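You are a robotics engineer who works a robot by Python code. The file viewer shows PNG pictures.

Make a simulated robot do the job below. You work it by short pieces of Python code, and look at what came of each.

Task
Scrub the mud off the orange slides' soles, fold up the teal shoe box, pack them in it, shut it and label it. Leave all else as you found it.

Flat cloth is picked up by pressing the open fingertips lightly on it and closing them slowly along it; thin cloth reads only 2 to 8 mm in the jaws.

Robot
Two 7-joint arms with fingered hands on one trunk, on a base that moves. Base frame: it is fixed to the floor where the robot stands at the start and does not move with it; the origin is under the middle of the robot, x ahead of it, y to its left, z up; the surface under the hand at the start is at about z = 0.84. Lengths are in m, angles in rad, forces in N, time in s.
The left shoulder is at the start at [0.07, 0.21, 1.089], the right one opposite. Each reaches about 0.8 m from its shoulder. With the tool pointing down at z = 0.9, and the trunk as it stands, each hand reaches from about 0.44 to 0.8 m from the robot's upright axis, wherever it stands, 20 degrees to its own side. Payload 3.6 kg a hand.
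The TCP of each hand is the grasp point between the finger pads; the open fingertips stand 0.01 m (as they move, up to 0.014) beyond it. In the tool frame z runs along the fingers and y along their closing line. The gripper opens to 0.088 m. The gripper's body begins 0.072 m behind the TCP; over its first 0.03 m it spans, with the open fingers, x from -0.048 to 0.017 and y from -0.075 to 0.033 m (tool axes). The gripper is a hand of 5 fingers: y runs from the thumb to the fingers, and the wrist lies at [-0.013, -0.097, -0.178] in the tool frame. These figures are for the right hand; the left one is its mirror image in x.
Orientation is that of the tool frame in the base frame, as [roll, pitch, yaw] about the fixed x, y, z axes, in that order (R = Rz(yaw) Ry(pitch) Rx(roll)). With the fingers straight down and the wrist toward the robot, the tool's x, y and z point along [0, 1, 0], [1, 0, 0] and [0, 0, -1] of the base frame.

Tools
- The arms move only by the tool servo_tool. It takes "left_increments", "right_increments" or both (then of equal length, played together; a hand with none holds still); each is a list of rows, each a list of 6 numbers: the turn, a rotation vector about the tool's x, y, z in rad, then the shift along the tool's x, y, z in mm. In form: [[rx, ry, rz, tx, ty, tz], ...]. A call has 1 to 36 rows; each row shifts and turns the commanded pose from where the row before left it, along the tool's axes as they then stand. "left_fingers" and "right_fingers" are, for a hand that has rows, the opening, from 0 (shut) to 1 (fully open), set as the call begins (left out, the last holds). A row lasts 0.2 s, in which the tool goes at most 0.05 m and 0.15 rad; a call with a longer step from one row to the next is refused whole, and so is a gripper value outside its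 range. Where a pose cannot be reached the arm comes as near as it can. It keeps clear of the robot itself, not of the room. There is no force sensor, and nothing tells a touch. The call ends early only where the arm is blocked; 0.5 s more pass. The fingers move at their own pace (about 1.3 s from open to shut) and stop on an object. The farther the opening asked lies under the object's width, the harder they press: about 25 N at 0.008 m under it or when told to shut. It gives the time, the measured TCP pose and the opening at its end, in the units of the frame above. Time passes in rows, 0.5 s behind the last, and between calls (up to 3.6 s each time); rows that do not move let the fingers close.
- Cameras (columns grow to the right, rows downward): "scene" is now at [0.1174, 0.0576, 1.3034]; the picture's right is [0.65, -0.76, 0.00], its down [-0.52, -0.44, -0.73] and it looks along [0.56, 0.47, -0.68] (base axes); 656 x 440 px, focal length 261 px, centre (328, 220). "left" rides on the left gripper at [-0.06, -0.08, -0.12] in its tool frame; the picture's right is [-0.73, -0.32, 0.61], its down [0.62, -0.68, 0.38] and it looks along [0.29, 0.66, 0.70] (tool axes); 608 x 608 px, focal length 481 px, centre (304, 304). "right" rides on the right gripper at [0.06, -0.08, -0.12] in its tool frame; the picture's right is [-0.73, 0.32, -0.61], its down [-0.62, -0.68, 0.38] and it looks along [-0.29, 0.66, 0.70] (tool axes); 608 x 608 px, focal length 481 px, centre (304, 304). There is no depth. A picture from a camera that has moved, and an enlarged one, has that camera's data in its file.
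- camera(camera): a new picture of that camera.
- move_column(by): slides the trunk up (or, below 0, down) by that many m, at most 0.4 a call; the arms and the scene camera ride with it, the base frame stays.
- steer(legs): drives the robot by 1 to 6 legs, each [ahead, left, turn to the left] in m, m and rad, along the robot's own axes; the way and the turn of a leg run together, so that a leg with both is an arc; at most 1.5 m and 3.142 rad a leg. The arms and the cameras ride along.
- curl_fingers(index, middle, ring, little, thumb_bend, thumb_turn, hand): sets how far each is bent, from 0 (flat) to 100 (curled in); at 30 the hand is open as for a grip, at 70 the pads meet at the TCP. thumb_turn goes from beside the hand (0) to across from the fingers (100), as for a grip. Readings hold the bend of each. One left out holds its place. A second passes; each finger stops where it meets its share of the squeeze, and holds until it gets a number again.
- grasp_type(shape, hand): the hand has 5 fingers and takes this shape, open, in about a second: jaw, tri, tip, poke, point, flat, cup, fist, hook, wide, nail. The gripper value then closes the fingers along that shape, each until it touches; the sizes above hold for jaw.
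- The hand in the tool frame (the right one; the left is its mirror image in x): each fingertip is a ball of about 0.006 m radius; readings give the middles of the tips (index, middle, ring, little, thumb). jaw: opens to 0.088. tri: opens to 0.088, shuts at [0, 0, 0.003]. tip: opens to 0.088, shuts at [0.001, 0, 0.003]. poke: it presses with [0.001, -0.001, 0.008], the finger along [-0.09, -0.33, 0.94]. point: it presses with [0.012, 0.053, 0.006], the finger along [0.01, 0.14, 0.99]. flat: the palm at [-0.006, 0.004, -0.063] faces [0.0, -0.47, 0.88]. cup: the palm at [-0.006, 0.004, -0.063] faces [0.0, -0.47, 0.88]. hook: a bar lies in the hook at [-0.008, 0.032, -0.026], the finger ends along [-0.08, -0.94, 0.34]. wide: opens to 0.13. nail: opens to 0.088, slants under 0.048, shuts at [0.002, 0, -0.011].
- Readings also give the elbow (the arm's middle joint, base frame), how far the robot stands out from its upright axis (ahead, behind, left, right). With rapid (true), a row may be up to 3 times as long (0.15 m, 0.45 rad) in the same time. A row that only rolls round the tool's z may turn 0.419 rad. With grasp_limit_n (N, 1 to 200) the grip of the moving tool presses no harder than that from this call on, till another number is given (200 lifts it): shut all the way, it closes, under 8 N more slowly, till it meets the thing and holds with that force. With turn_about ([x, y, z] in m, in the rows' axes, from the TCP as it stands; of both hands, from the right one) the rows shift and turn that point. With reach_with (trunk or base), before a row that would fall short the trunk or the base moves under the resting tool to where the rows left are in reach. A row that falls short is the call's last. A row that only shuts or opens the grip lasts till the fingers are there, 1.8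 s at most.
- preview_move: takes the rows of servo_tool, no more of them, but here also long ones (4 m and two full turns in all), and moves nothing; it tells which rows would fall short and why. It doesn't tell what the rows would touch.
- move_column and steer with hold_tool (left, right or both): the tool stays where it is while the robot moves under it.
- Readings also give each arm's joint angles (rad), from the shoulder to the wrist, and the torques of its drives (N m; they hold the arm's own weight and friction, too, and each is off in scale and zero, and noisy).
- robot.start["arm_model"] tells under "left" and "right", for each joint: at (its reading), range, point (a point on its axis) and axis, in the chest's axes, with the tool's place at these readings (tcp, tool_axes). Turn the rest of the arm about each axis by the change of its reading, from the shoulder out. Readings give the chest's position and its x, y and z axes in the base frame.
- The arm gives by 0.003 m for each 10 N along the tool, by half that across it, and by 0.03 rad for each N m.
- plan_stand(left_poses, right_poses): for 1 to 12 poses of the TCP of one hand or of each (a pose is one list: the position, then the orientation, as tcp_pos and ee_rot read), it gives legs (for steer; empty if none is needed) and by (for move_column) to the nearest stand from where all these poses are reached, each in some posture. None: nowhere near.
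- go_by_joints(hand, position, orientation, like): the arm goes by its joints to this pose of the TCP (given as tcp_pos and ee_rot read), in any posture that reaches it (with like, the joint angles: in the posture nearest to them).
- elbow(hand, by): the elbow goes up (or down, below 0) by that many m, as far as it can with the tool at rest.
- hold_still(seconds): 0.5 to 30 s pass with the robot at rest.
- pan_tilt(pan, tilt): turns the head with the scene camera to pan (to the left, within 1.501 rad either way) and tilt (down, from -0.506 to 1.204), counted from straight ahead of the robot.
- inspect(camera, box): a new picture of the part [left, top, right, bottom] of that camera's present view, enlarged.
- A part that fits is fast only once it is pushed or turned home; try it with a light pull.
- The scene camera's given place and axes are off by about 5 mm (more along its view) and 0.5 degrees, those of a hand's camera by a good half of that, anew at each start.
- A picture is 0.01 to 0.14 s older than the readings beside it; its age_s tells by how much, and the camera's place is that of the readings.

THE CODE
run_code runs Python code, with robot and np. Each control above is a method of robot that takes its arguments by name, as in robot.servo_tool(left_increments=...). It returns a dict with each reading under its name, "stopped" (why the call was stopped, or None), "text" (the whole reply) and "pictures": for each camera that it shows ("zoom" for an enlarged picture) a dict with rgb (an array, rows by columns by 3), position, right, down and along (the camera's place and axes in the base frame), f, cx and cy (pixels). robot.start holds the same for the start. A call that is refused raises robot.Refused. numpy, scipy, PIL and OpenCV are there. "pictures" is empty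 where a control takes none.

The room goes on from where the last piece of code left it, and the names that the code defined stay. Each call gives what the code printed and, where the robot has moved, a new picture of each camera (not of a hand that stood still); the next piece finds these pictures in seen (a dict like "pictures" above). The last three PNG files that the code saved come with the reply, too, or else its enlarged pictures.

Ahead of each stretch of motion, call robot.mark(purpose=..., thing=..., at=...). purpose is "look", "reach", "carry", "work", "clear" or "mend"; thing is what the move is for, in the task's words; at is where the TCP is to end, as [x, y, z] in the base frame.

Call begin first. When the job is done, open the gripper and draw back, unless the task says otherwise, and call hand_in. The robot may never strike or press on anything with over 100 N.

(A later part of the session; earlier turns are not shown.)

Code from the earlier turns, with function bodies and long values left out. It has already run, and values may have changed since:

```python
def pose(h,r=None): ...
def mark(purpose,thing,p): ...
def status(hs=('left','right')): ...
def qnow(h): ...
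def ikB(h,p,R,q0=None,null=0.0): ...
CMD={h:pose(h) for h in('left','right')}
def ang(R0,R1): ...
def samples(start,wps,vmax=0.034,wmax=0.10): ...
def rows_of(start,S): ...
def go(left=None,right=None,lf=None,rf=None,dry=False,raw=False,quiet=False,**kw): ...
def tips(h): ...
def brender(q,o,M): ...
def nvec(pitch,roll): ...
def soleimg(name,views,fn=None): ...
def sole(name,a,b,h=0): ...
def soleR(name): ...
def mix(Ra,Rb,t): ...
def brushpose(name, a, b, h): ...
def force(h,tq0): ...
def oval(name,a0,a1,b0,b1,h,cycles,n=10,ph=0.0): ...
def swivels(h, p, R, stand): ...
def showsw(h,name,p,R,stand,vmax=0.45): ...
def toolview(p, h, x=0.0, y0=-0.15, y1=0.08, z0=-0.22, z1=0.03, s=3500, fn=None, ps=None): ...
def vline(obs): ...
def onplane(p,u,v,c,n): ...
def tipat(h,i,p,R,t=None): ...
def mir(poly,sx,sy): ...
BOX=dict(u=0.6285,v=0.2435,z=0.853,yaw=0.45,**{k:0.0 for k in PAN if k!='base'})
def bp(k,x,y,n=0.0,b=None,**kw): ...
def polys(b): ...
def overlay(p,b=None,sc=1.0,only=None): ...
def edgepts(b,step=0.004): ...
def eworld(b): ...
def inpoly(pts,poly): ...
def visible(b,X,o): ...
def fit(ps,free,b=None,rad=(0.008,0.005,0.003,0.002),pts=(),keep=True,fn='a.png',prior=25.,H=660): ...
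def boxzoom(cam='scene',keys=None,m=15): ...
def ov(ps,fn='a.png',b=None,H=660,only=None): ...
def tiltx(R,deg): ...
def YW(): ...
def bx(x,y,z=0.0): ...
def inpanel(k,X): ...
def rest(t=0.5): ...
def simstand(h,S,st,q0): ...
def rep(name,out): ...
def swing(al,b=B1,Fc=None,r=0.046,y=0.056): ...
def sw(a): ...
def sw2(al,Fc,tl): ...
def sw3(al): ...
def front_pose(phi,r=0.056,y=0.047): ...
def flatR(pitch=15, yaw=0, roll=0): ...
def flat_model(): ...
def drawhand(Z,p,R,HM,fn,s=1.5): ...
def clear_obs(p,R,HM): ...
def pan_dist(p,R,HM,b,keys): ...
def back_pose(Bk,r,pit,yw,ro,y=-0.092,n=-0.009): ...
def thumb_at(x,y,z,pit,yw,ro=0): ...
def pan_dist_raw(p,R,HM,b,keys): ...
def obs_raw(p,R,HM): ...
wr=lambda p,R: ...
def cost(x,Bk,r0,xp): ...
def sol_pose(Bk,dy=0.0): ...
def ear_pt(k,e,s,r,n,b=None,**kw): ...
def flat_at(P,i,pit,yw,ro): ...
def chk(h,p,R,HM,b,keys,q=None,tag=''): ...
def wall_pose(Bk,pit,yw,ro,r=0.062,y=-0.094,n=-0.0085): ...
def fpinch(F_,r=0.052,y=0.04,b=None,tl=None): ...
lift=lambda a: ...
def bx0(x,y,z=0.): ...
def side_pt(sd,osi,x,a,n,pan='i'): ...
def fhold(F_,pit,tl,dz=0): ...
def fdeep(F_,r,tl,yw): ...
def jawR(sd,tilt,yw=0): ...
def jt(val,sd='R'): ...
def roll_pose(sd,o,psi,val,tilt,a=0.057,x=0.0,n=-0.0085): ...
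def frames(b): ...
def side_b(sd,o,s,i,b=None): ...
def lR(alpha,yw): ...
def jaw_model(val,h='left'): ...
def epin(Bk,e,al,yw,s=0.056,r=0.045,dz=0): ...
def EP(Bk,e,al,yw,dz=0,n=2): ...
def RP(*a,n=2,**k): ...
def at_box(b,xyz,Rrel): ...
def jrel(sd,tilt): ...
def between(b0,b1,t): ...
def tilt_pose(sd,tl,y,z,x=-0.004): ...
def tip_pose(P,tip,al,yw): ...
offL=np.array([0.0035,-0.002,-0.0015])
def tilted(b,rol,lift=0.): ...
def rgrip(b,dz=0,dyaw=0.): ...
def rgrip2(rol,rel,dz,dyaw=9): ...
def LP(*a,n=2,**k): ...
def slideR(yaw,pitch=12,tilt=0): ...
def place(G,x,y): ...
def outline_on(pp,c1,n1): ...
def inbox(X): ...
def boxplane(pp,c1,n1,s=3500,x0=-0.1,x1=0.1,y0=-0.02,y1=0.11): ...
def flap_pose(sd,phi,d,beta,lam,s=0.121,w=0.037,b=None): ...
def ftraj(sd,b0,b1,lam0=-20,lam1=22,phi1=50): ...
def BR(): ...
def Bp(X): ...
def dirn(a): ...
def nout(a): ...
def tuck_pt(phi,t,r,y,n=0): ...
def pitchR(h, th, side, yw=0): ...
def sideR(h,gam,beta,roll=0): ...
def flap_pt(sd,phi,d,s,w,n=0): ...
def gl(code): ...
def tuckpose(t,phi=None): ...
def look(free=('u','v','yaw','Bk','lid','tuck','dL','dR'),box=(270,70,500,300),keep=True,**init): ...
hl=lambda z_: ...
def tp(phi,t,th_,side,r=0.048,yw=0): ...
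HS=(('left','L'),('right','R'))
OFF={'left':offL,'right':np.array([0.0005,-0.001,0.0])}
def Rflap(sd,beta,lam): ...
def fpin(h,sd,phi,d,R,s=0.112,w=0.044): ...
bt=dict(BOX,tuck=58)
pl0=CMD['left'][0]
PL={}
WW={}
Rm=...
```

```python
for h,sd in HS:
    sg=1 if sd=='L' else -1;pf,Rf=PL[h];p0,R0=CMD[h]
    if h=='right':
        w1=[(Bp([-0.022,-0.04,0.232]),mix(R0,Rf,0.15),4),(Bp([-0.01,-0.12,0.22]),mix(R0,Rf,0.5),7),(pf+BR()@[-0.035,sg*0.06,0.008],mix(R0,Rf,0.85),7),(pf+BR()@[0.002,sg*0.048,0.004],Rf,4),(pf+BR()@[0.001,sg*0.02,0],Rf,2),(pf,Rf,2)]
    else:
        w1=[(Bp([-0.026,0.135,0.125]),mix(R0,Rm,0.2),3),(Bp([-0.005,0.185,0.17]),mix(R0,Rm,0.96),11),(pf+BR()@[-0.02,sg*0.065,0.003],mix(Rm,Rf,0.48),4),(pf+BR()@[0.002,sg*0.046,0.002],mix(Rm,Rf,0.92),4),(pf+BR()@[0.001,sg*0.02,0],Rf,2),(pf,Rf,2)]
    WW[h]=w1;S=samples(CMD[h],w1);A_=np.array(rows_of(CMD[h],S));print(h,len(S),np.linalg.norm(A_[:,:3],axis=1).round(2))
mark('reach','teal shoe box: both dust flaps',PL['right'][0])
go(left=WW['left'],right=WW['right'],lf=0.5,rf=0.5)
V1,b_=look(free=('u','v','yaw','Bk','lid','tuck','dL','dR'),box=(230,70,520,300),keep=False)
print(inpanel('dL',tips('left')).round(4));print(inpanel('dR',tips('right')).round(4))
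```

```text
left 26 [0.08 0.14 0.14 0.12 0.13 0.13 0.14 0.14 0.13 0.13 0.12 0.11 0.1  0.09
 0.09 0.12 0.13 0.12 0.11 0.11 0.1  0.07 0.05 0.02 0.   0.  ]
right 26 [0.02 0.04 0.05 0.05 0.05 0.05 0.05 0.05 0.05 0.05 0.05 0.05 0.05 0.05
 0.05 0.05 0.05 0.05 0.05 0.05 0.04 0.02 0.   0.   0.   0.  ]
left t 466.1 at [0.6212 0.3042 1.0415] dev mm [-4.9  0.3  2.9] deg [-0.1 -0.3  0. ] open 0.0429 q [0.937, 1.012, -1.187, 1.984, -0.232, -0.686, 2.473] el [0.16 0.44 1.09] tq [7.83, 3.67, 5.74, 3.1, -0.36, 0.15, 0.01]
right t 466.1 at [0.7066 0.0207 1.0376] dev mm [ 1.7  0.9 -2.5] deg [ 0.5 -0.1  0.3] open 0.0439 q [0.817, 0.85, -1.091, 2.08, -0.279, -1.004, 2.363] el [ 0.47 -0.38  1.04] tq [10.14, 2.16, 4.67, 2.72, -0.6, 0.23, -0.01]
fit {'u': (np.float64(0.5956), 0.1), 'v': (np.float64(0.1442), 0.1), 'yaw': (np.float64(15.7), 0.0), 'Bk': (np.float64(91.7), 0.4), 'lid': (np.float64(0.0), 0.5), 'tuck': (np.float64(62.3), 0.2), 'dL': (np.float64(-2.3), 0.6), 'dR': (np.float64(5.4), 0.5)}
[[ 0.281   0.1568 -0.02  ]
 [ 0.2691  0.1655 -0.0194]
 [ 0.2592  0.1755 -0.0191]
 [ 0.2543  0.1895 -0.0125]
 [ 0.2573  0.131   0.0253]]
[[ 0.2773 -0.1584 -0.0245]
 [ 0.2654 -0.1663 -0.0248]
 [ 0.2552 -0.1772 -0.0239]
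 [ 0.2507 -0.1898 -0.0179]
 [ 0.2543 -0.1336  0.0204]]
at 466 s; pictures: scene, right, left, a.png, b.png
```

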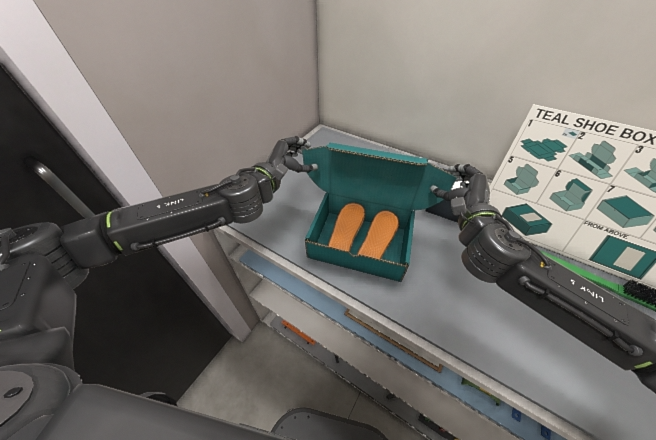

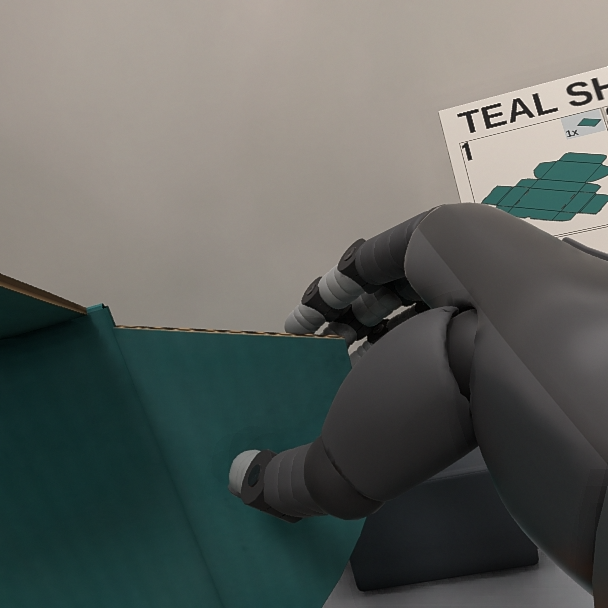

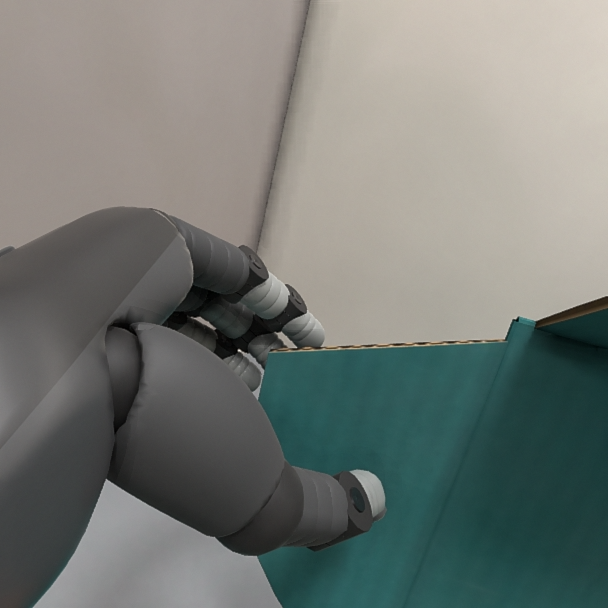

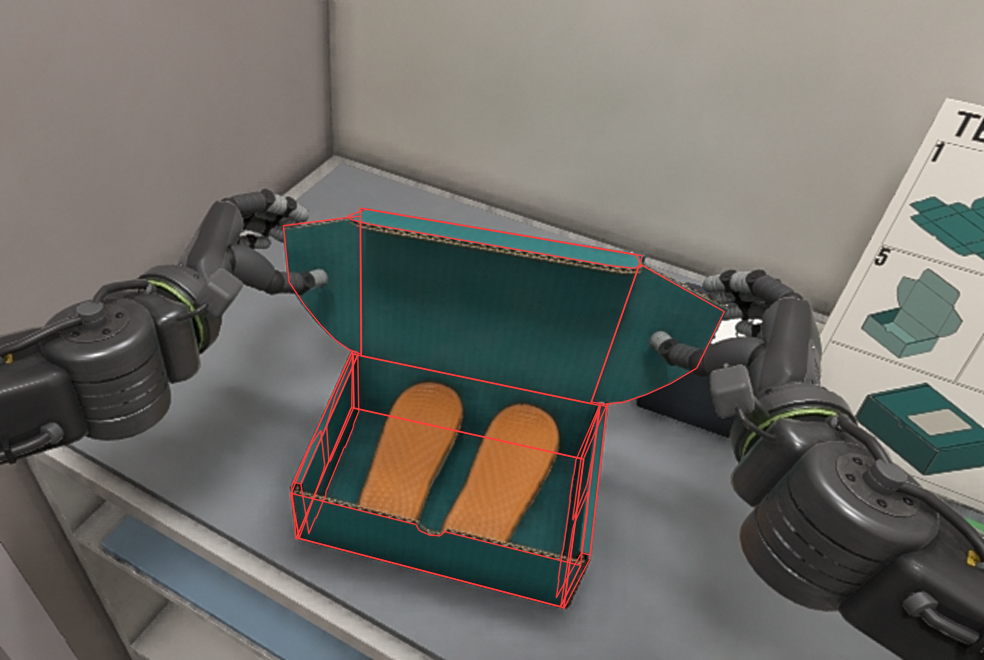

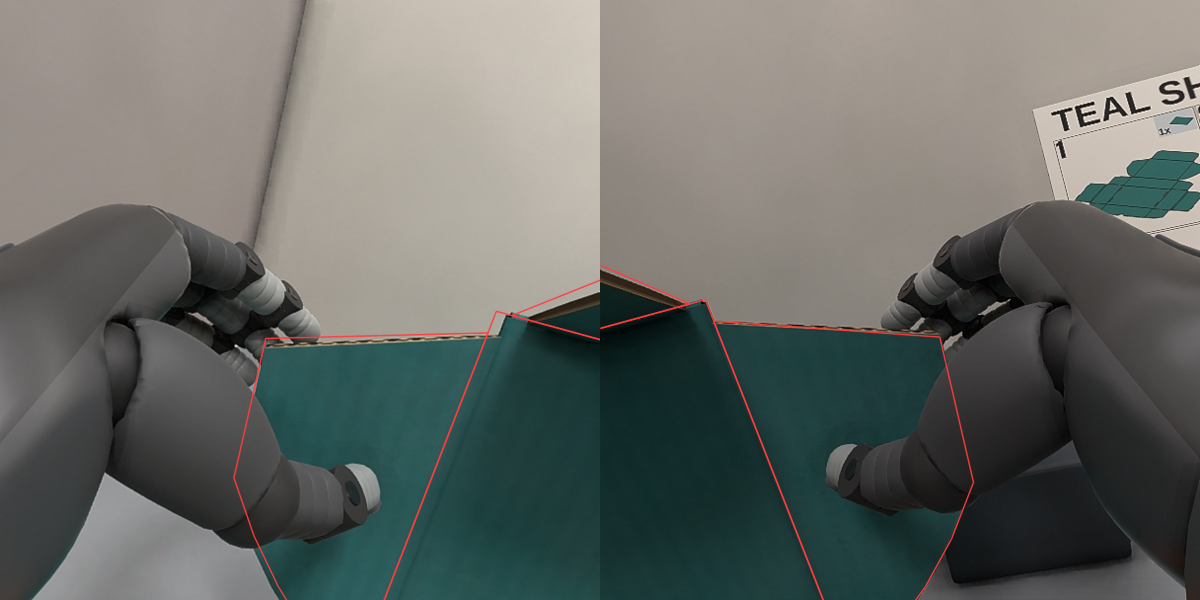

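```python
OFF['left']=offL+BR()@[0.002,-0.002,-0.001];OFF['right']=np.array([0.0005,-0.001,0])+BR()@[-0.0015,0,0.002]
RF={h:PL[h][1] for h in PL}
mark('reach','teal shoe box: both dust flaps',PL['right'][0])
go(left=[(fpin('left','L',2.0,3,RF['left']),None,2),(None,None,2)],right=[(fpin('right','R',2.0,3,RF['right']),None,2),(None,None,2)],lf=0,rf=0)
V1,b_=look(free=('u','v','yaw','pit','lid','tuck','dL','dR'),box=(230,70,520,300),keep=False,dL=10,dR=10)
def inpan(k,X,b): Rk,t=frames(b)[k];return (X-t)@Rk
print(inpan('dL',tips('left'),b_).round(4));print(inpan('dR',tips('right'),b_).round(4))
```

```text
left t 467.4 at [0.624  0.3025 1.0395] dev mm [-4.2  0.1  1.9] deg [-0.3 -0.3 -0. ] open 0.0094 q [0.935, 1.004, -1.187, 1.976, -0.234, -0.684, 2.473] el [0.16 0.44 1.08] tq [7.29, 4.11, 5.83, 3.12, -0.35, 0.16, 0.04]
right t 467.4 at [0.7045 0.0215 1.0405] dev mm [ 1.5  2.2 -1.6] deg [ 0.5 -0.1  0.4] open 0.0136 q [0.817, 0.85, -1.089, 2.089, -0.278, -1.012, 2.36] el [ 0.47 -0.38  1.04] tq [10.16, 2.47, 4.53, 2.81, -0.66, 0.17, 0.04]
fit {'u': (np.float64(0.5965), 0.2), 'v': (np.float64(0.1442), 0.1), 'yaw': (np.float64(15.7), 0.0), 'pit': (np.float64(-0.5), 0.1), 'lid': (np.float64(1.9), 0.1), 'tuck': (np.float64(61.8), 0.2), 'dL': (np.float64(5.7), 0.5), 'dR': (np.float64(5.7), 0.5)}
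[[ 0.2726  0.1445 -0.0118]
 [ 0.2598  0.1513 -0.0099]
 [ 0.2495  0.1609 -0.0088]
 [ 0.2462  0.179  -0.0082]
 [ 0.2604  0.1368  0.0078]]
[[ 0.2746 -0.1478 -0.0134]
 [ 0.2621 -0.1557 -0.0129]
 [ 0.2515 -0.1649 -0.012 ]
 [ 0.246  -0.1812 -0.01  ]
 [ 0.2627 -0.1396  0.0074]]
at 468 s; pictures: scene, right, left, a.png, b.png
```

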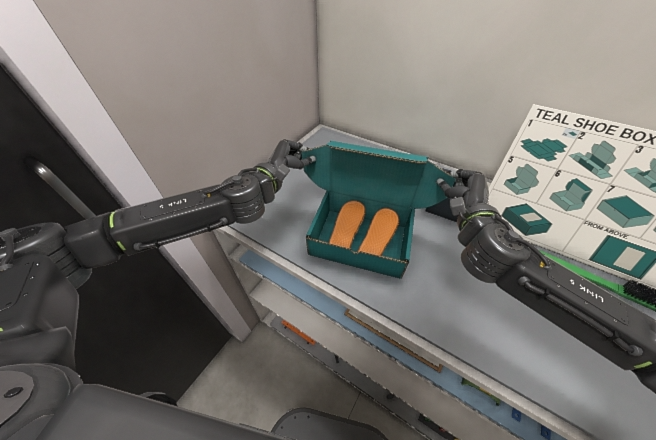

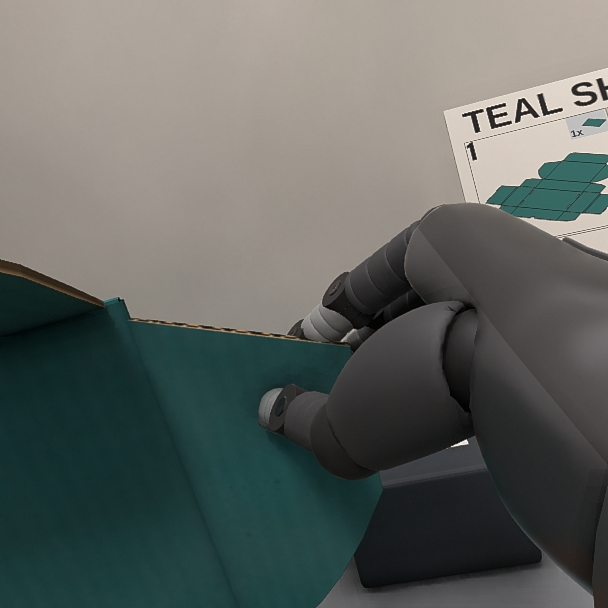

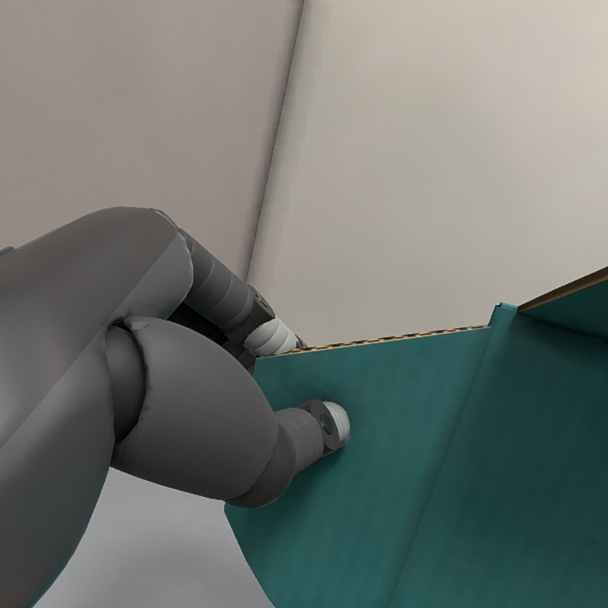

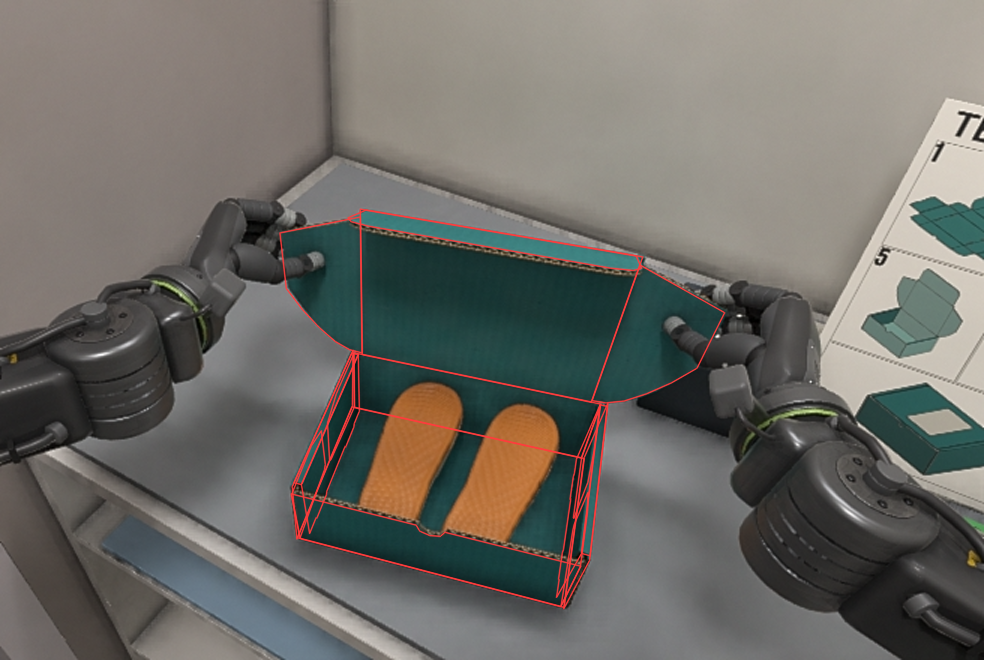

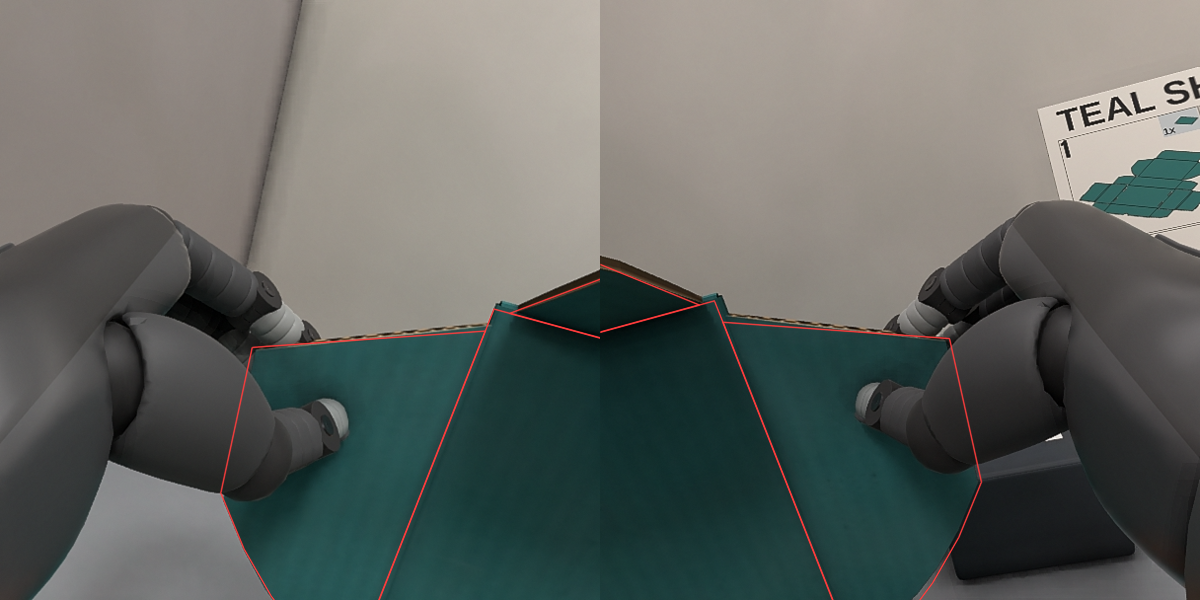

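```python
V1,b_=look(free=('u','v','z','yaw','pit','lid','tuck','dL','dR'),box=(230,70,520,300),keep=False,dL=12,dR=12)
print([ (p_.get('age_s')) for p_ in V1]);status()
```

```text
fit {'u': (np.float64(0.6044), 0.2), 'v': (np.float64(0.1473), 0.1), 'z': (np.float64(0.8521), 0.2), 'yaw': (np.float64(15.6), 0.0), 'pit': (np.float64(-0.3), 0.1), 'lid': (np.float64(1.9), 0.1), 'tuck': (np.float64(66.0), 0.2), 'dL': (np.float64(12.1), 0.5), 'dR': (np.float64(15.6), 0.5)}
[0.042, 0.038, 0.05]
t 467.4 base [ 0.1001 -0.0619] 20.0 chest [ 0.1028 -0.0611  1.1881] out [0.638, 0.267, 0.527, 0.496]
left p [0.624  0.3025 1.0395] z [ 0.815 -0.41  -0.41 ] y [0.56  0.74  0.373] open 0.0094 q [0.935, 1.004, -1.187, 1.976, -0.234, -0.684, 2.473] el [0.162 0.442 1.085] tq [7.29, 4.11, 5.83, 3.12, -0.35, 0.16, 0.04] bend [65.0, 67.0, 68.0, 62.0, 64.0, 100.0]
right p [0.7045 0.0215 1.0405] z [ 0.468  0.784 -0.408] y [ 0.869 -0.325  0.372] open 0.0136 q [0.817, 0.85, -1.089, 2.089, -0.278, -1.012, 2.36] el [ 0.472 -0.378  1.045] tq [10.16, 2.47, 4.53, 2.81, -0.66, 0.17, 0.04] bend [65.0, 66.0, 66.0, 64.0, 63.0, 100.0]
at 468 s; pictures: a.png, b.png
```

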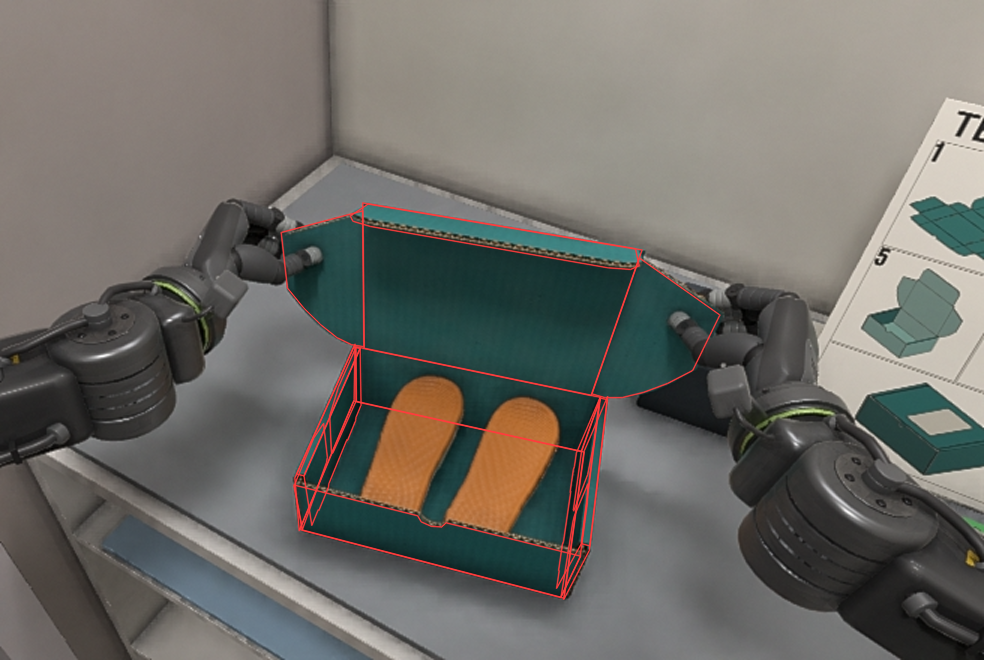

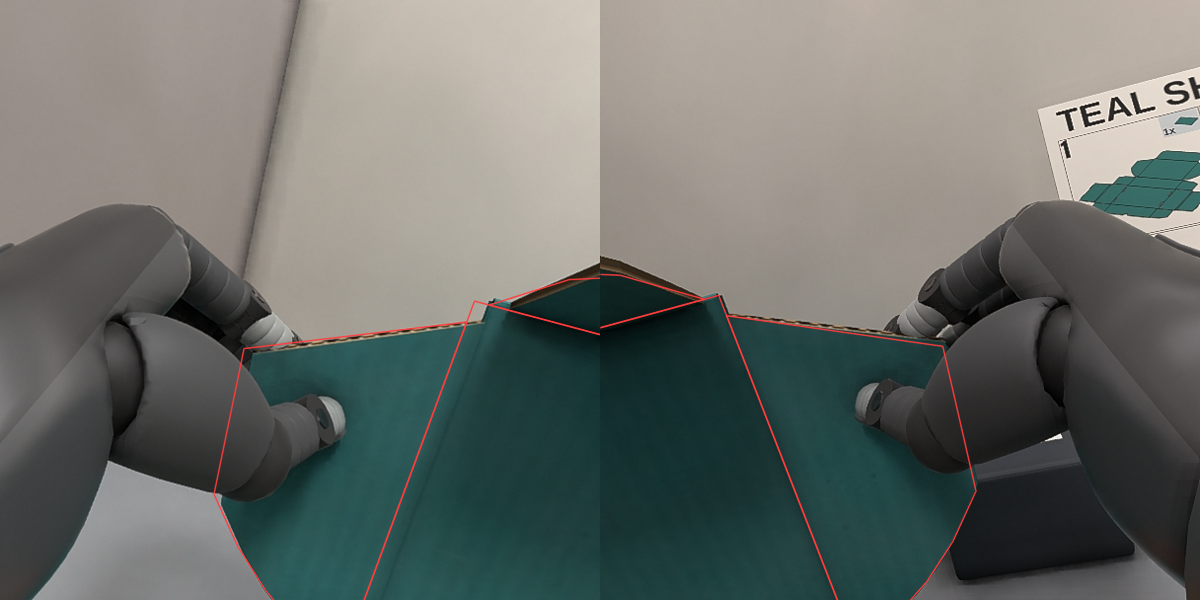

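```python
BOX.update(u=0.6036,v=0.1468,yaw=15.7,Bk=90.5,lid=1.8,tuck=62,dL=13,dR=15)
P0={h:CMD[h][0].copy() for h in CMD}
def fd(h,sd,d,phi=2.2,R=None,w=0.044):
    R=RF[h] if R is None else R
    return P0[h]+0.003*RF[h][:,2]-0.003*R[:,2]+BR()@(flap_pt(sd,phi,d,0.112,w)-flap_pt(sd,2.2,14,0.112,0.044)),R
for h,sd in HS: print(inbox(pose(h)[0]+0.003*RF[h][:,2]),flap_pt(sd,2.2,14,0.112,0.044))
ds=[18,24,31,38,45]
mark('work','teal shoe box: fold both dust flaps in',fd('right','R',45)[0])
go(left=[fd('left','L',d,w=0.0435) for d in ds],right=[fd('right','R',d,w=0.0435) for d in ds],raw=True)
V1,b_=look(free=('u','v','yaw','pit','lid','tuck','dL','dR'),box=(230,70,520,300),keep=False,dL=43,dR=43)
print(inpan('dL',tips('left'),b_).round(4));print(inpan('dR',tips('right'),b_).round(4))
```

```text
[0.0638 0.1426 0.1858] [0.0631 0.1452 0.186 ]
[ 0.0652 -0.1461  0.1868] [ 0.0631 -0.1452  0.186 ]
left t 470.0 at [0.6075 0.2902 1.0388] dev mm [-4.5  4.7  2. ] deg [ 0.1 -0.5  0.5] open 0.0031 q [0.892, 1.023, -1.175, 2.063, -0.267, -0.756, 2.478] el [0.15 0.44 1.08] tq [7.07, 1.04, 5.15, 7.93, -0.37, 2.1, 0.02]
right t 470.0 at [0.6833 0.0246 1.0408] dev mm [ 2.9 -0.7 -0.5] deg [ 0.2 -0.1  0.2] open 0.0025 q [0.791, 0.845, -1.091, 2.155, -0.297, -1.08, 2.342] el [ 0.47 -0.38  1.04] tq [10.11, -1.68, 3.7, 5.26, -0.47, 1.61, 0.15]
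fit {'u': (np.float64(0.5941), 0.2), 'v': (np.float64(0.1466), 0.1), 'yaw': (np.float64(14.9), 0.0), 'pit': (np.float64(-0.7), 0.1), 'lid': (np.float64(-1.0), 0.1), 'tuck': (np.float64(66.3), 0.1), 'dL': (np.float64(40.3), 0.5), 'dR': (np.float64(28.8), 0.4)}
[[ 0.2723  0.1401 -0.004 ]
 [ 0.2585  0.1472 -0.0064]
 [ 0.2477  0.1552 -0.0087]
 [ 0.2411  0.1695 -0.0143]
 [ 0.2659  0.1439  0.0045]]
[[ 0.2708 -0.1441 -0.004 ]
 [ 0.2601 -0.1502 -0.0052]
 [ 0.2499 -0.1586 -0.0053]
 [ 0.2438 -0.1735 -0.0077]
 [ 0.2661 -0.1467  0.0056]]
at 470 s; pictures: scene, right, left, a.png, b.png
```

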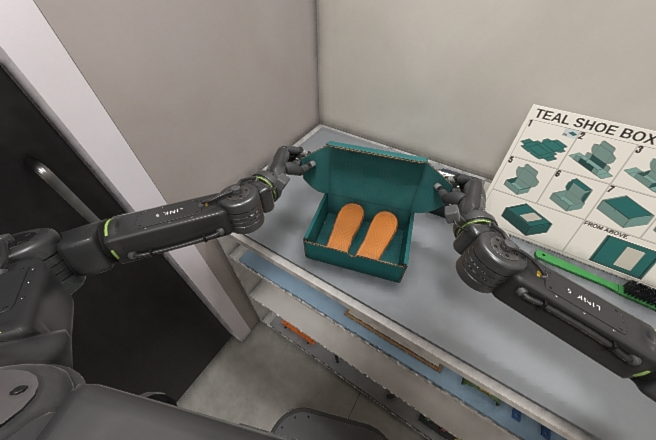

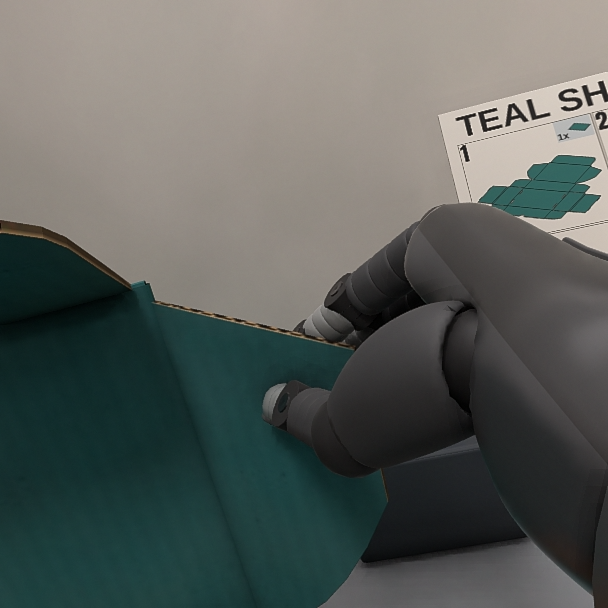

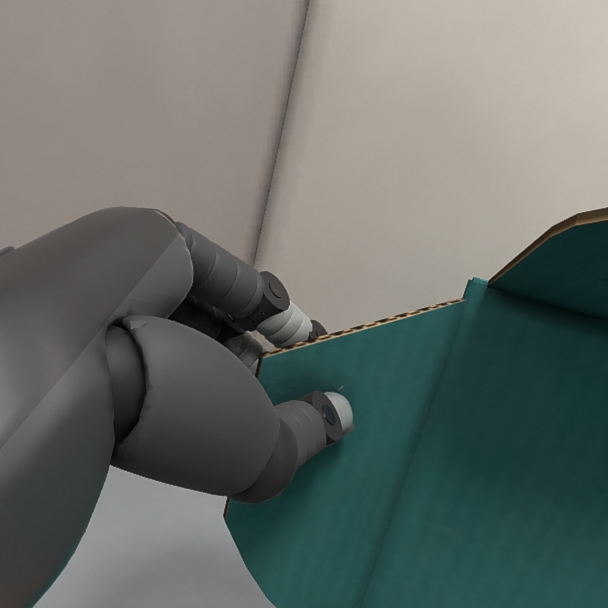

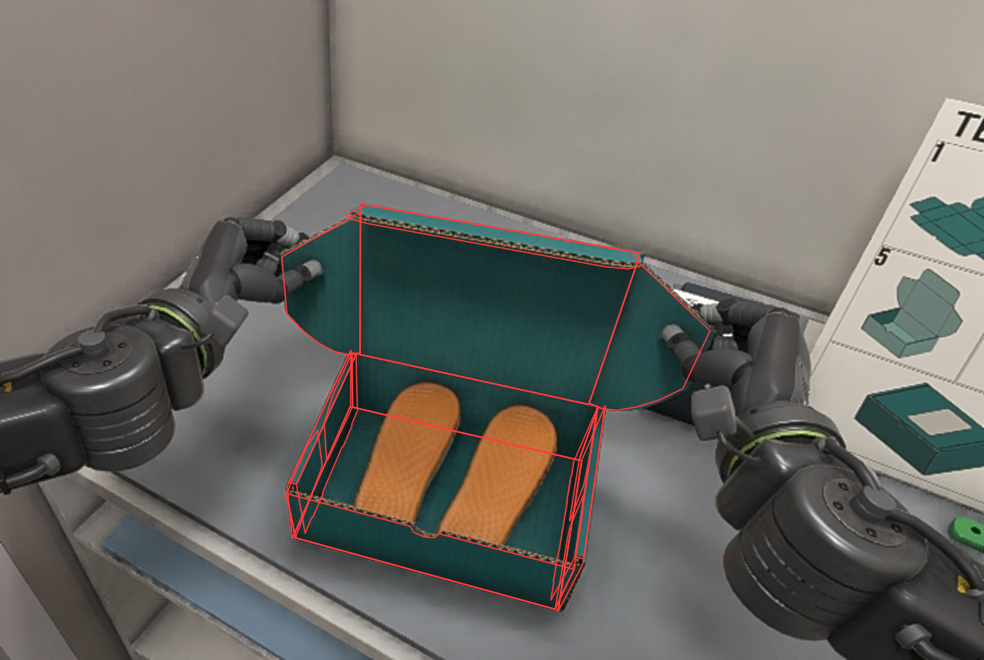

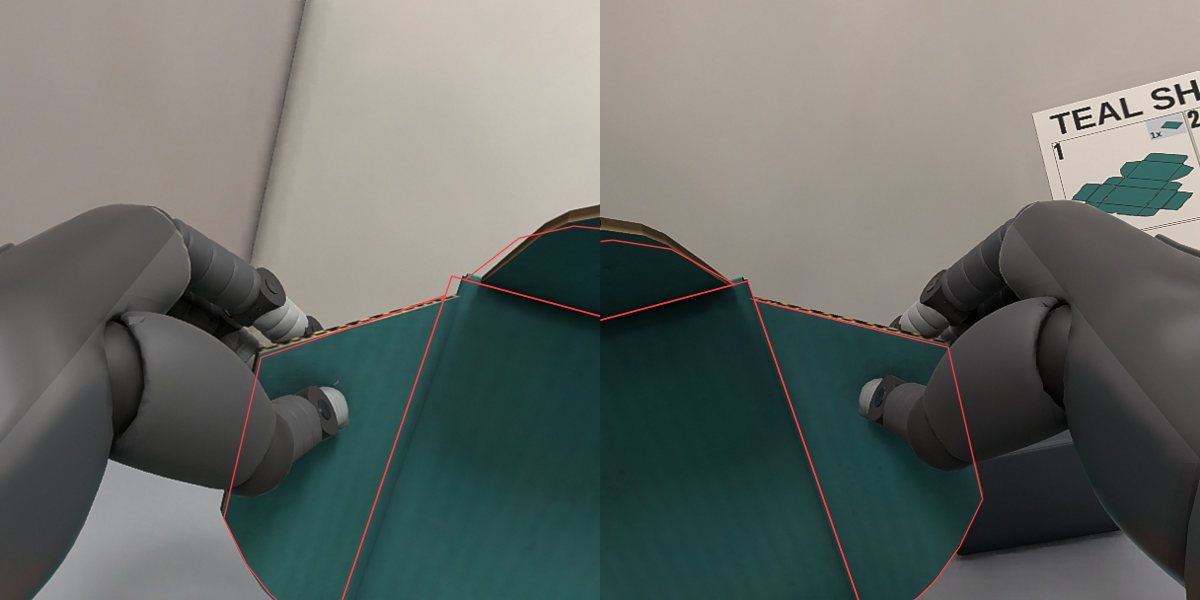

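```python
BOX.update(u=0.5948,v=0.1466,yaw=15.1,lid=-0.3,dL=39,dR=29)
P1={h:CMD[h][0].copy() for h in CMD};D1={'left':38,'right':30}
def fd2(h,sd,s_,dend=63):
    d=D1[h]+(dend-D1[h])*s_;sg=1 if sd=='L' else -1
    return P1[h]+BR()@(flap_pt(sd,0.5*s_,d,0.112,0.042)-flap_pt(sd,0,D1[h],0.112,0.042)+[0,-sg*0.0008*s_,0]),RF[h]
ss=[0.15,0.38,0.62,0.84,1]
mark('work','teal shoe box: fold both dust flaps in',fd2('right','R',1)[0])
go(left=[fd2('left','L',s_) for s_ in ss],right=[fd2('right','R',s_) for s_ in ss],raw=True)
V1,b_=look(free=('u','v','yaw','pit','lid','tuck','dL','dR'),box=(230,70,520,300),keep=False,dL=63,dR=60)
print(inpan('dL',tips('left'),b_).round(4));print(inpan('dR',tips('right'),b_).round(4))
```

```text
left t 471.6 at [0.5992 0.2752 1.0393] dev mm [-4.6  7.3  2.8] deg [-0.1 -0.4  1.1] open 0.0025 q [0.871, 1.009, -1.173, 2.114, -0.279, -0.826, 2.468] el [0.15 0.44 1.08] tq [7.44, -0.72, 4.39, 9.63, -0.36, 3.14, -0.03]
right t 471.6 at [0.6614 0.0368 1.04  ] dev mm [ 2.5 -1.5 -1. ] deg [ 0.4 -0.1 -0.3] open 0.0025 q [0.784, 0.798, -1.122, 2.201, -0.337, -1.175, 2.334] el [ 0.47 -0.37  1.03] tq [9.49, -2.79, 2.33, 6.15, -0.26, 2.46, 0.05]
fit {'u': (np.float64(0.5951), 0.2), 'v': (np.float64(0.1487), 0.1), 'yaw': (np.float64(14.3), 0.0), 'pit': (np.float64(-0.8), 0.1), 'lid': (np.float64(-1.3), 0.1), 'tuck': (np.float64(66.4), 0.2), 'dL': (np.float64(66.8), 0.5), 'dR': (np.float64(62.6), 0.2)}
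[[ 0.2739  0.1414 -0.0033]
 [ 0.2581  0.1502 -0.0062]
 [ 0.2488  0.157  -0.0116]
 [ 0.2415  0.1647 -0.024 ]
 [ 0.2673  0.1499  0.006 ]]
[[ 0.2705 -0.143  -0.0046]
 [ 0.2584 -0.1495 -0.0074]
 [ 0.2494 -0.1564 -0.0103]
 [ 0.2428 -0.1661 -0.0232]
 [ 0.2661 -0.1493  0.0041]]
at 472 s; pictures: scene, right, left, a.png, b.png
```

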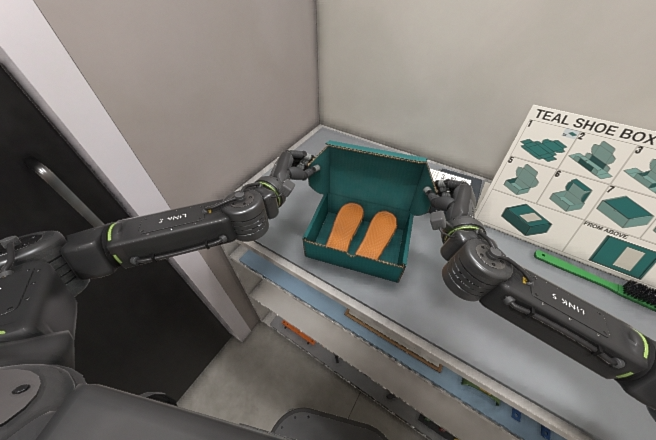

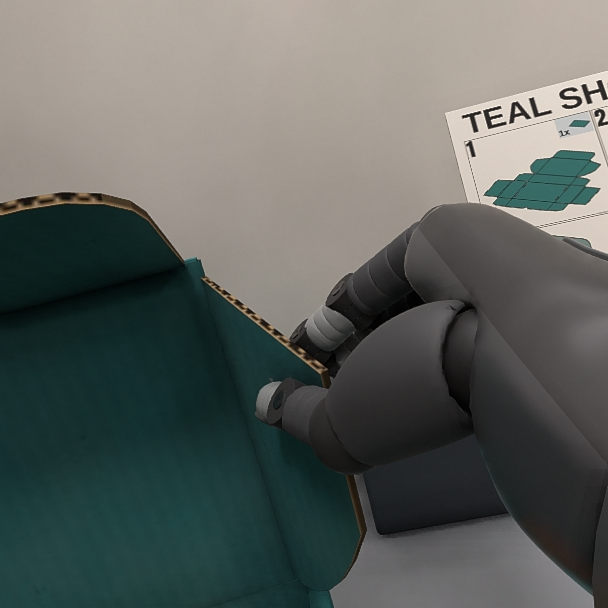

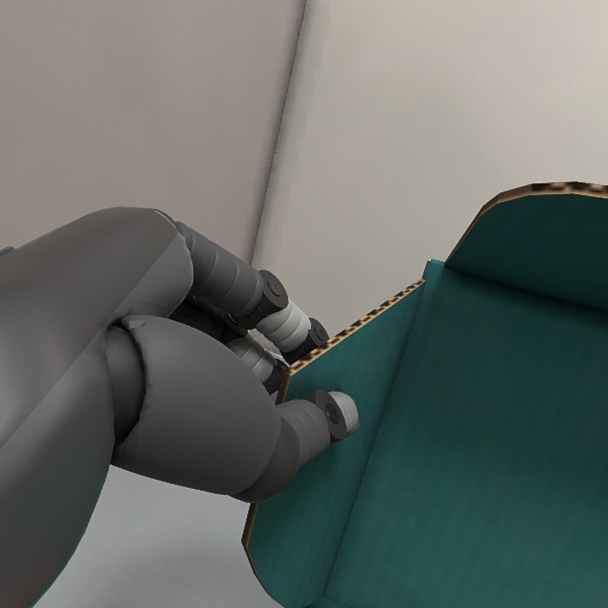

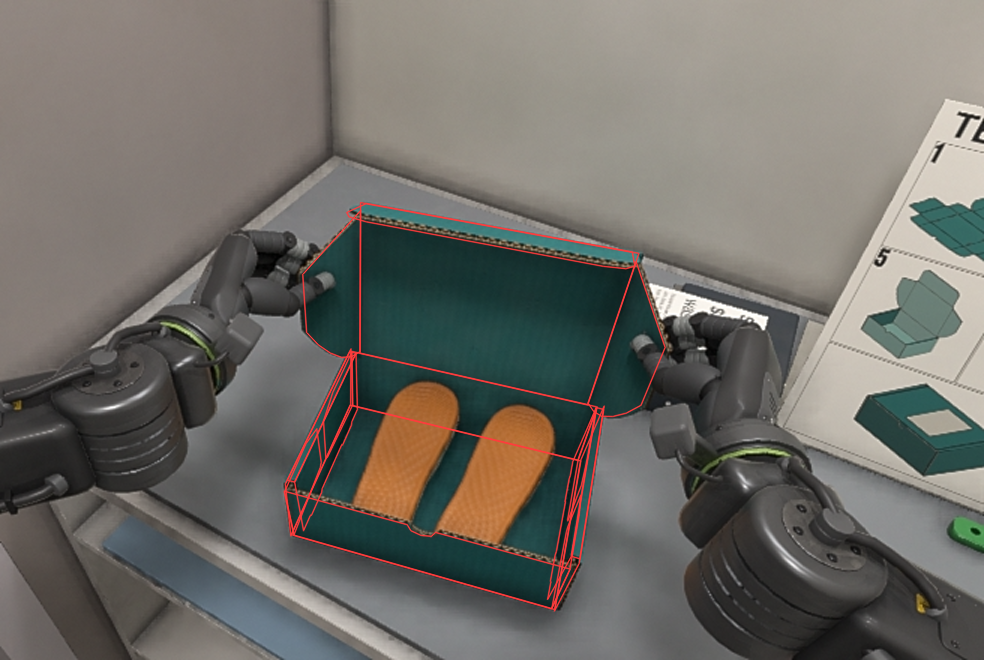

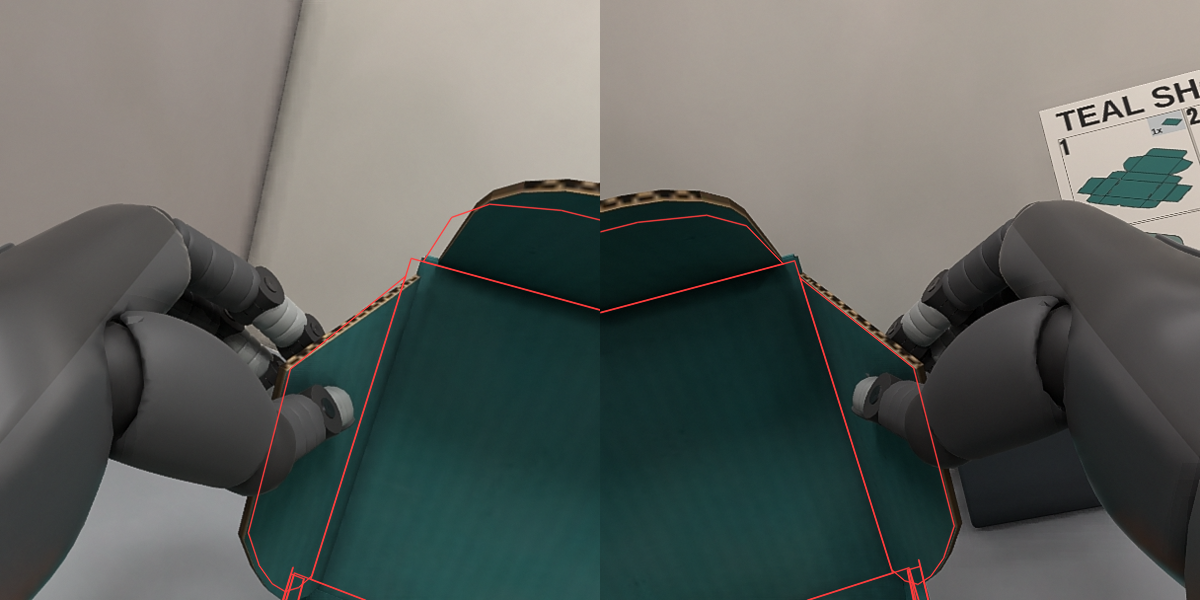

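```python
BOX.update(u=0.5955,v=0.1483,yaw=14.5,lid=-0.5,dL=65,dR=62.5)
def idx(h,v): return np.array([0.005 if h=='right' else -0.005,0.006+0.043*v,0.003])
OF2={'left':np.array([0.0045,-0.0035,-0.0025]),'right':np.array([-0.002,-0.0005,0.001])}
def ftip(h,sd,phi,d,R,v=0.35,s=0.117,w=0.040): return Bp(flap_pt(sd,phi,d,s,w,0.0062))-R@idx(h,v)+OF2[h],R
for h,sd in HS:
    print(h,'now cmd',CMD[h][0],'model shut',ftip(h,sd,0,64,RF[h],v=0)[0])
    R2=sideR(h,24,36);print(np.degrees(ang(RF[h],R2)))
    q=qnow(h)
    for phi,d,m_ in [(0,80,0.15),(0,97,0.4),(15,98,0.55),(30,99,0.75),(50,101,1)]:
        p,R=ftip(h,sd,phi,d,mix(RF[h],R2,m_))
        q=chk(h,p,R,jaw_model(0.35,h),dict(BOX,lid=phi-0.5,**{'d'+sd:d}),['lid','tuck','d'+sd,'s'+sd,'F'],q,tag=str((phi,d)))
        M=jaw_model(0.35,h)[29:];print('      thumb',pan_dist(p,R,M,dict(BOX,lid=phi-0.5,**{'d'+sd:d}),['d'+sd,'tuck','s'+sd]))
```

```text
left now cmd [0.6038 0.2679 1.0365] model shut [0.6053 0.2771 1.0364]
26.801533441689614
(0, 80) 0.0 [ 0.9   1.   -1.2   2.14 -0.17 -0.82  2.41] el [0.16 0.44 1.08] {} {'dL': (-0.005, 0)}
      thumb {'dL': (0.016, 0), 'tuck': (0.071, 4), 'sL': (0.089, 0)}
(0, 97) 0.0 [ 0.99  1.01 -1.24  2.14  0.05 -0.8   2.32] el [0.16 0.45 1.1 ] {} {'dL': (-0.006, 0)}
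      thumb {'dL': (0.009, 0), 'tuck': (0.064, 4), 'sL': (0.095, 0)}
(15, 98) 0.0 [ 0.97  1.08 -1.26  2.22  0.1  -0.79  2.32] el [0.15 0.45 1.1 ] {} {'dL': (-0.006, 0)}
      thumb {'dL': (0.01, 0), 'tuck': (0.045, 4), 'sL': (0.083, 0)}
(30, 99) 0.0 [ 0.96  1.13 -1.29  2.27  0.17 -0.75  2.3 ] el [0.13 0.46 1.11] {} {'dL': (-0.006, 0)}
      thumb {'dL': (0.009, 0), 'tuck': (0.026, 4), 'sL': (0.066, 0)}
(50, 101) 0.0 [ 0.94  1.17 -1.34  2.26  0.24 -0.67  2.26] el [0.12 0.46 1.11] {} {'tuck': (0.007, 32), 'dL': (-0.006, 0), 'sL': (0.012, 10)}
      thumb {'dL': (0.012, 0), 'tuck': (0.007, 3), 'sL': (0.036, 0)}
right now cmd [0.6589 0.0383 1.041 ] model shut [0.6624 0.0344 1.0399]
25.568986789367937
(0, 80) 0.0 [ 0.79  0.78 -1.13  2.24 -0.26 -1.22  2.3 ] el [ 0.47 -0.36  1.03] {} {'dR': (-0.002, 0)}
      thumb {'dR': (0.013, 0), 'tuck': (0.074, 3), 'sR': (0.092, 0)}
(0, 97) 0.0 [ 0.84  0.76 -1.12  2.24 -0.08 -1.23  2.25] el [ 0.48 -0.35  1.04] {} {'dR': (-0.001, 0)}
      thumb {'dR': (0.01, 0), 'tuck': (0.067, 3), 'sR': (0.098, 0)}
(15, 98) 0.0 [ 0.8   0.79 -1.13  2.33 -0.05 -1.27  2.26] el [ 0.47 -0.36  1.03] {} {'dR': (-0.001, 0)}
      thumb {'dR': (0.012, 0), 'tuck': (0.049, 4), 'sR': (0.086, 0)}
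(30, 99) 0.0 [ 0.77  0.82 -1.14  2.38 -0.   -1.27  2.28] el [ 0.47 -0.37  1.03] {} {'dR': (-0.001, 0)}
      thumb {'dR': (0.011, 0), 'tuck': (0.03, 3), 'sR': (0.068, 0)}
(50, 101) 0.0 [ 0.71  0.85 -1.16  2.39  0.03 -1.22  2.3 ] el [ 0.46 -0.38  1.03] {} {'tuck': (0.01, 32), 'dR': (-0.001, 0), 'sR': (0.016, 10)}
      thumb {'dR': (0.017, 0), 'tuck': (0.01, 3), 'sR': (0.039, 0)}
at 472 s; pictures: none, as the robot has not moved
```

```python
R2={h:sideR(h,24,36) for h in CMD}
WC={}
for h,sd in HS:
    a1=ftip(h,sd,0,72,mix(RF[h],R2[h],0.05),v=0.35)
    WC[h]=[(CMD[h][0]*0.55+a1[0]*0.45,mix(RF[h],R2[h],0.02)),a1,ftip(h,sd,0,80,mix(RF[h],R2[h],0.15)),ftip(h,sd,0,88,mix(RF[h],R2[h],0.27)),ftip(h,sd,0,94,mix(RF[h],R2[h],0.36)),ftip(h,sd,0,97,mix(RF[h],R2[h],0.4))]
    print(h,np.round(1000*np.diff(inbox(np.array([CMD[h][0]]+[x[0] for x in WC[h]])),axis=0),1).tolist())
mark('work','teal shoe box: fold both dust flaps in',WC['right'][-1][0])
go(left=WC['left'],right=WC['right'],raw=True,lf=0.35,rf=0.35)
V1,b_=look(free=('u','v','yaw','pit','lid','tuck','dL','dR'),box=(250,90,500,310),keep=False,dL=95,dR=95)
print(inpan('dL',tips('left'),b_).round(4));print(inpan('dR',tips('right'),b_).round(4))
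```

```text
left [[-4.7, -2.2, -2.4], [-5.7, -2.6, -3.0], [-2.8, -4.9, 0.8], [-2.1, -5.0, 1.0], [-1.0, -3.9, 0.7], [-0.3, -2.0, 0.3]]
right [[-5.5, 3.6, -2.9], [-6.7, 4.5, -3.5], [-2.7, 5.0, 0.8], [-2.0, 5.1, 1.0], [-1.0, 4.0, 0.7], [-0.3, 2.0, 0.3]]
left t 473.5 at [0.5876 0.2474 1.0373] dev mm [-5.4  3.6  3.4] deg [ 0.2 -0.4  0.5] open 0.0344 q [1.005, 1.033, -1.251, 2.171, 0.038, -0.812, 2.34] el [0.16 0.45 1.1 ] tq [6.76, 2.3, 5.53, 5.14, -0.24, 1.33, -0.07]
right t 473.5 at [0.6372 0.0573 1.0366] dev mm [ 1.9  0.1 -0.9] deg [0.6 0.3 0.3] open 0.0342 q [0.829, 0.761, -1.101, 2.243, -0.082, -1.222, 2.253] el [ 0.48 -0.36  1.03] tq [10.67, 0.12, 3.87, 3.75, -0.51, 1.09, 0.02]
fit {'u': (np.float64(0.5903), 0.2), 'v': (np.float64(0.1576), 0.1), 'yaw': (np.float64(13.5), 0.0), 'pit': (np.float64(-0.1), 0.1), 'lid': (np.float64(-0.2), 0.1), 'tuck': (np.float64(63.5), 0.2), 'dL': (np.float64(115.5), 0.2), 'dR': (np.float64(84.8), 0.2)}
[[ 0.2728  0.1357 -0.0116]
 [ 0.2607  0.1392 -0.0172]
 [ 0.2499  0.1391 -0.0263]
 [ 0.2455  0.1378 -0.044 ]
 [ 0.2584  0.1829 -0.008 ]]
[[ 0.2728 -0.1354 -0.0096]
 [ 0.259  -0.1397 -0.0162]
 [ 0.2493 -0.1444 -0.0241]
 [ 0.2443 -0.1499 -0.0388]
 [ 0.2583 -0.1747  0.0126]]
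at 474 s; pictures: scene, right, left, a.png, b.png
```

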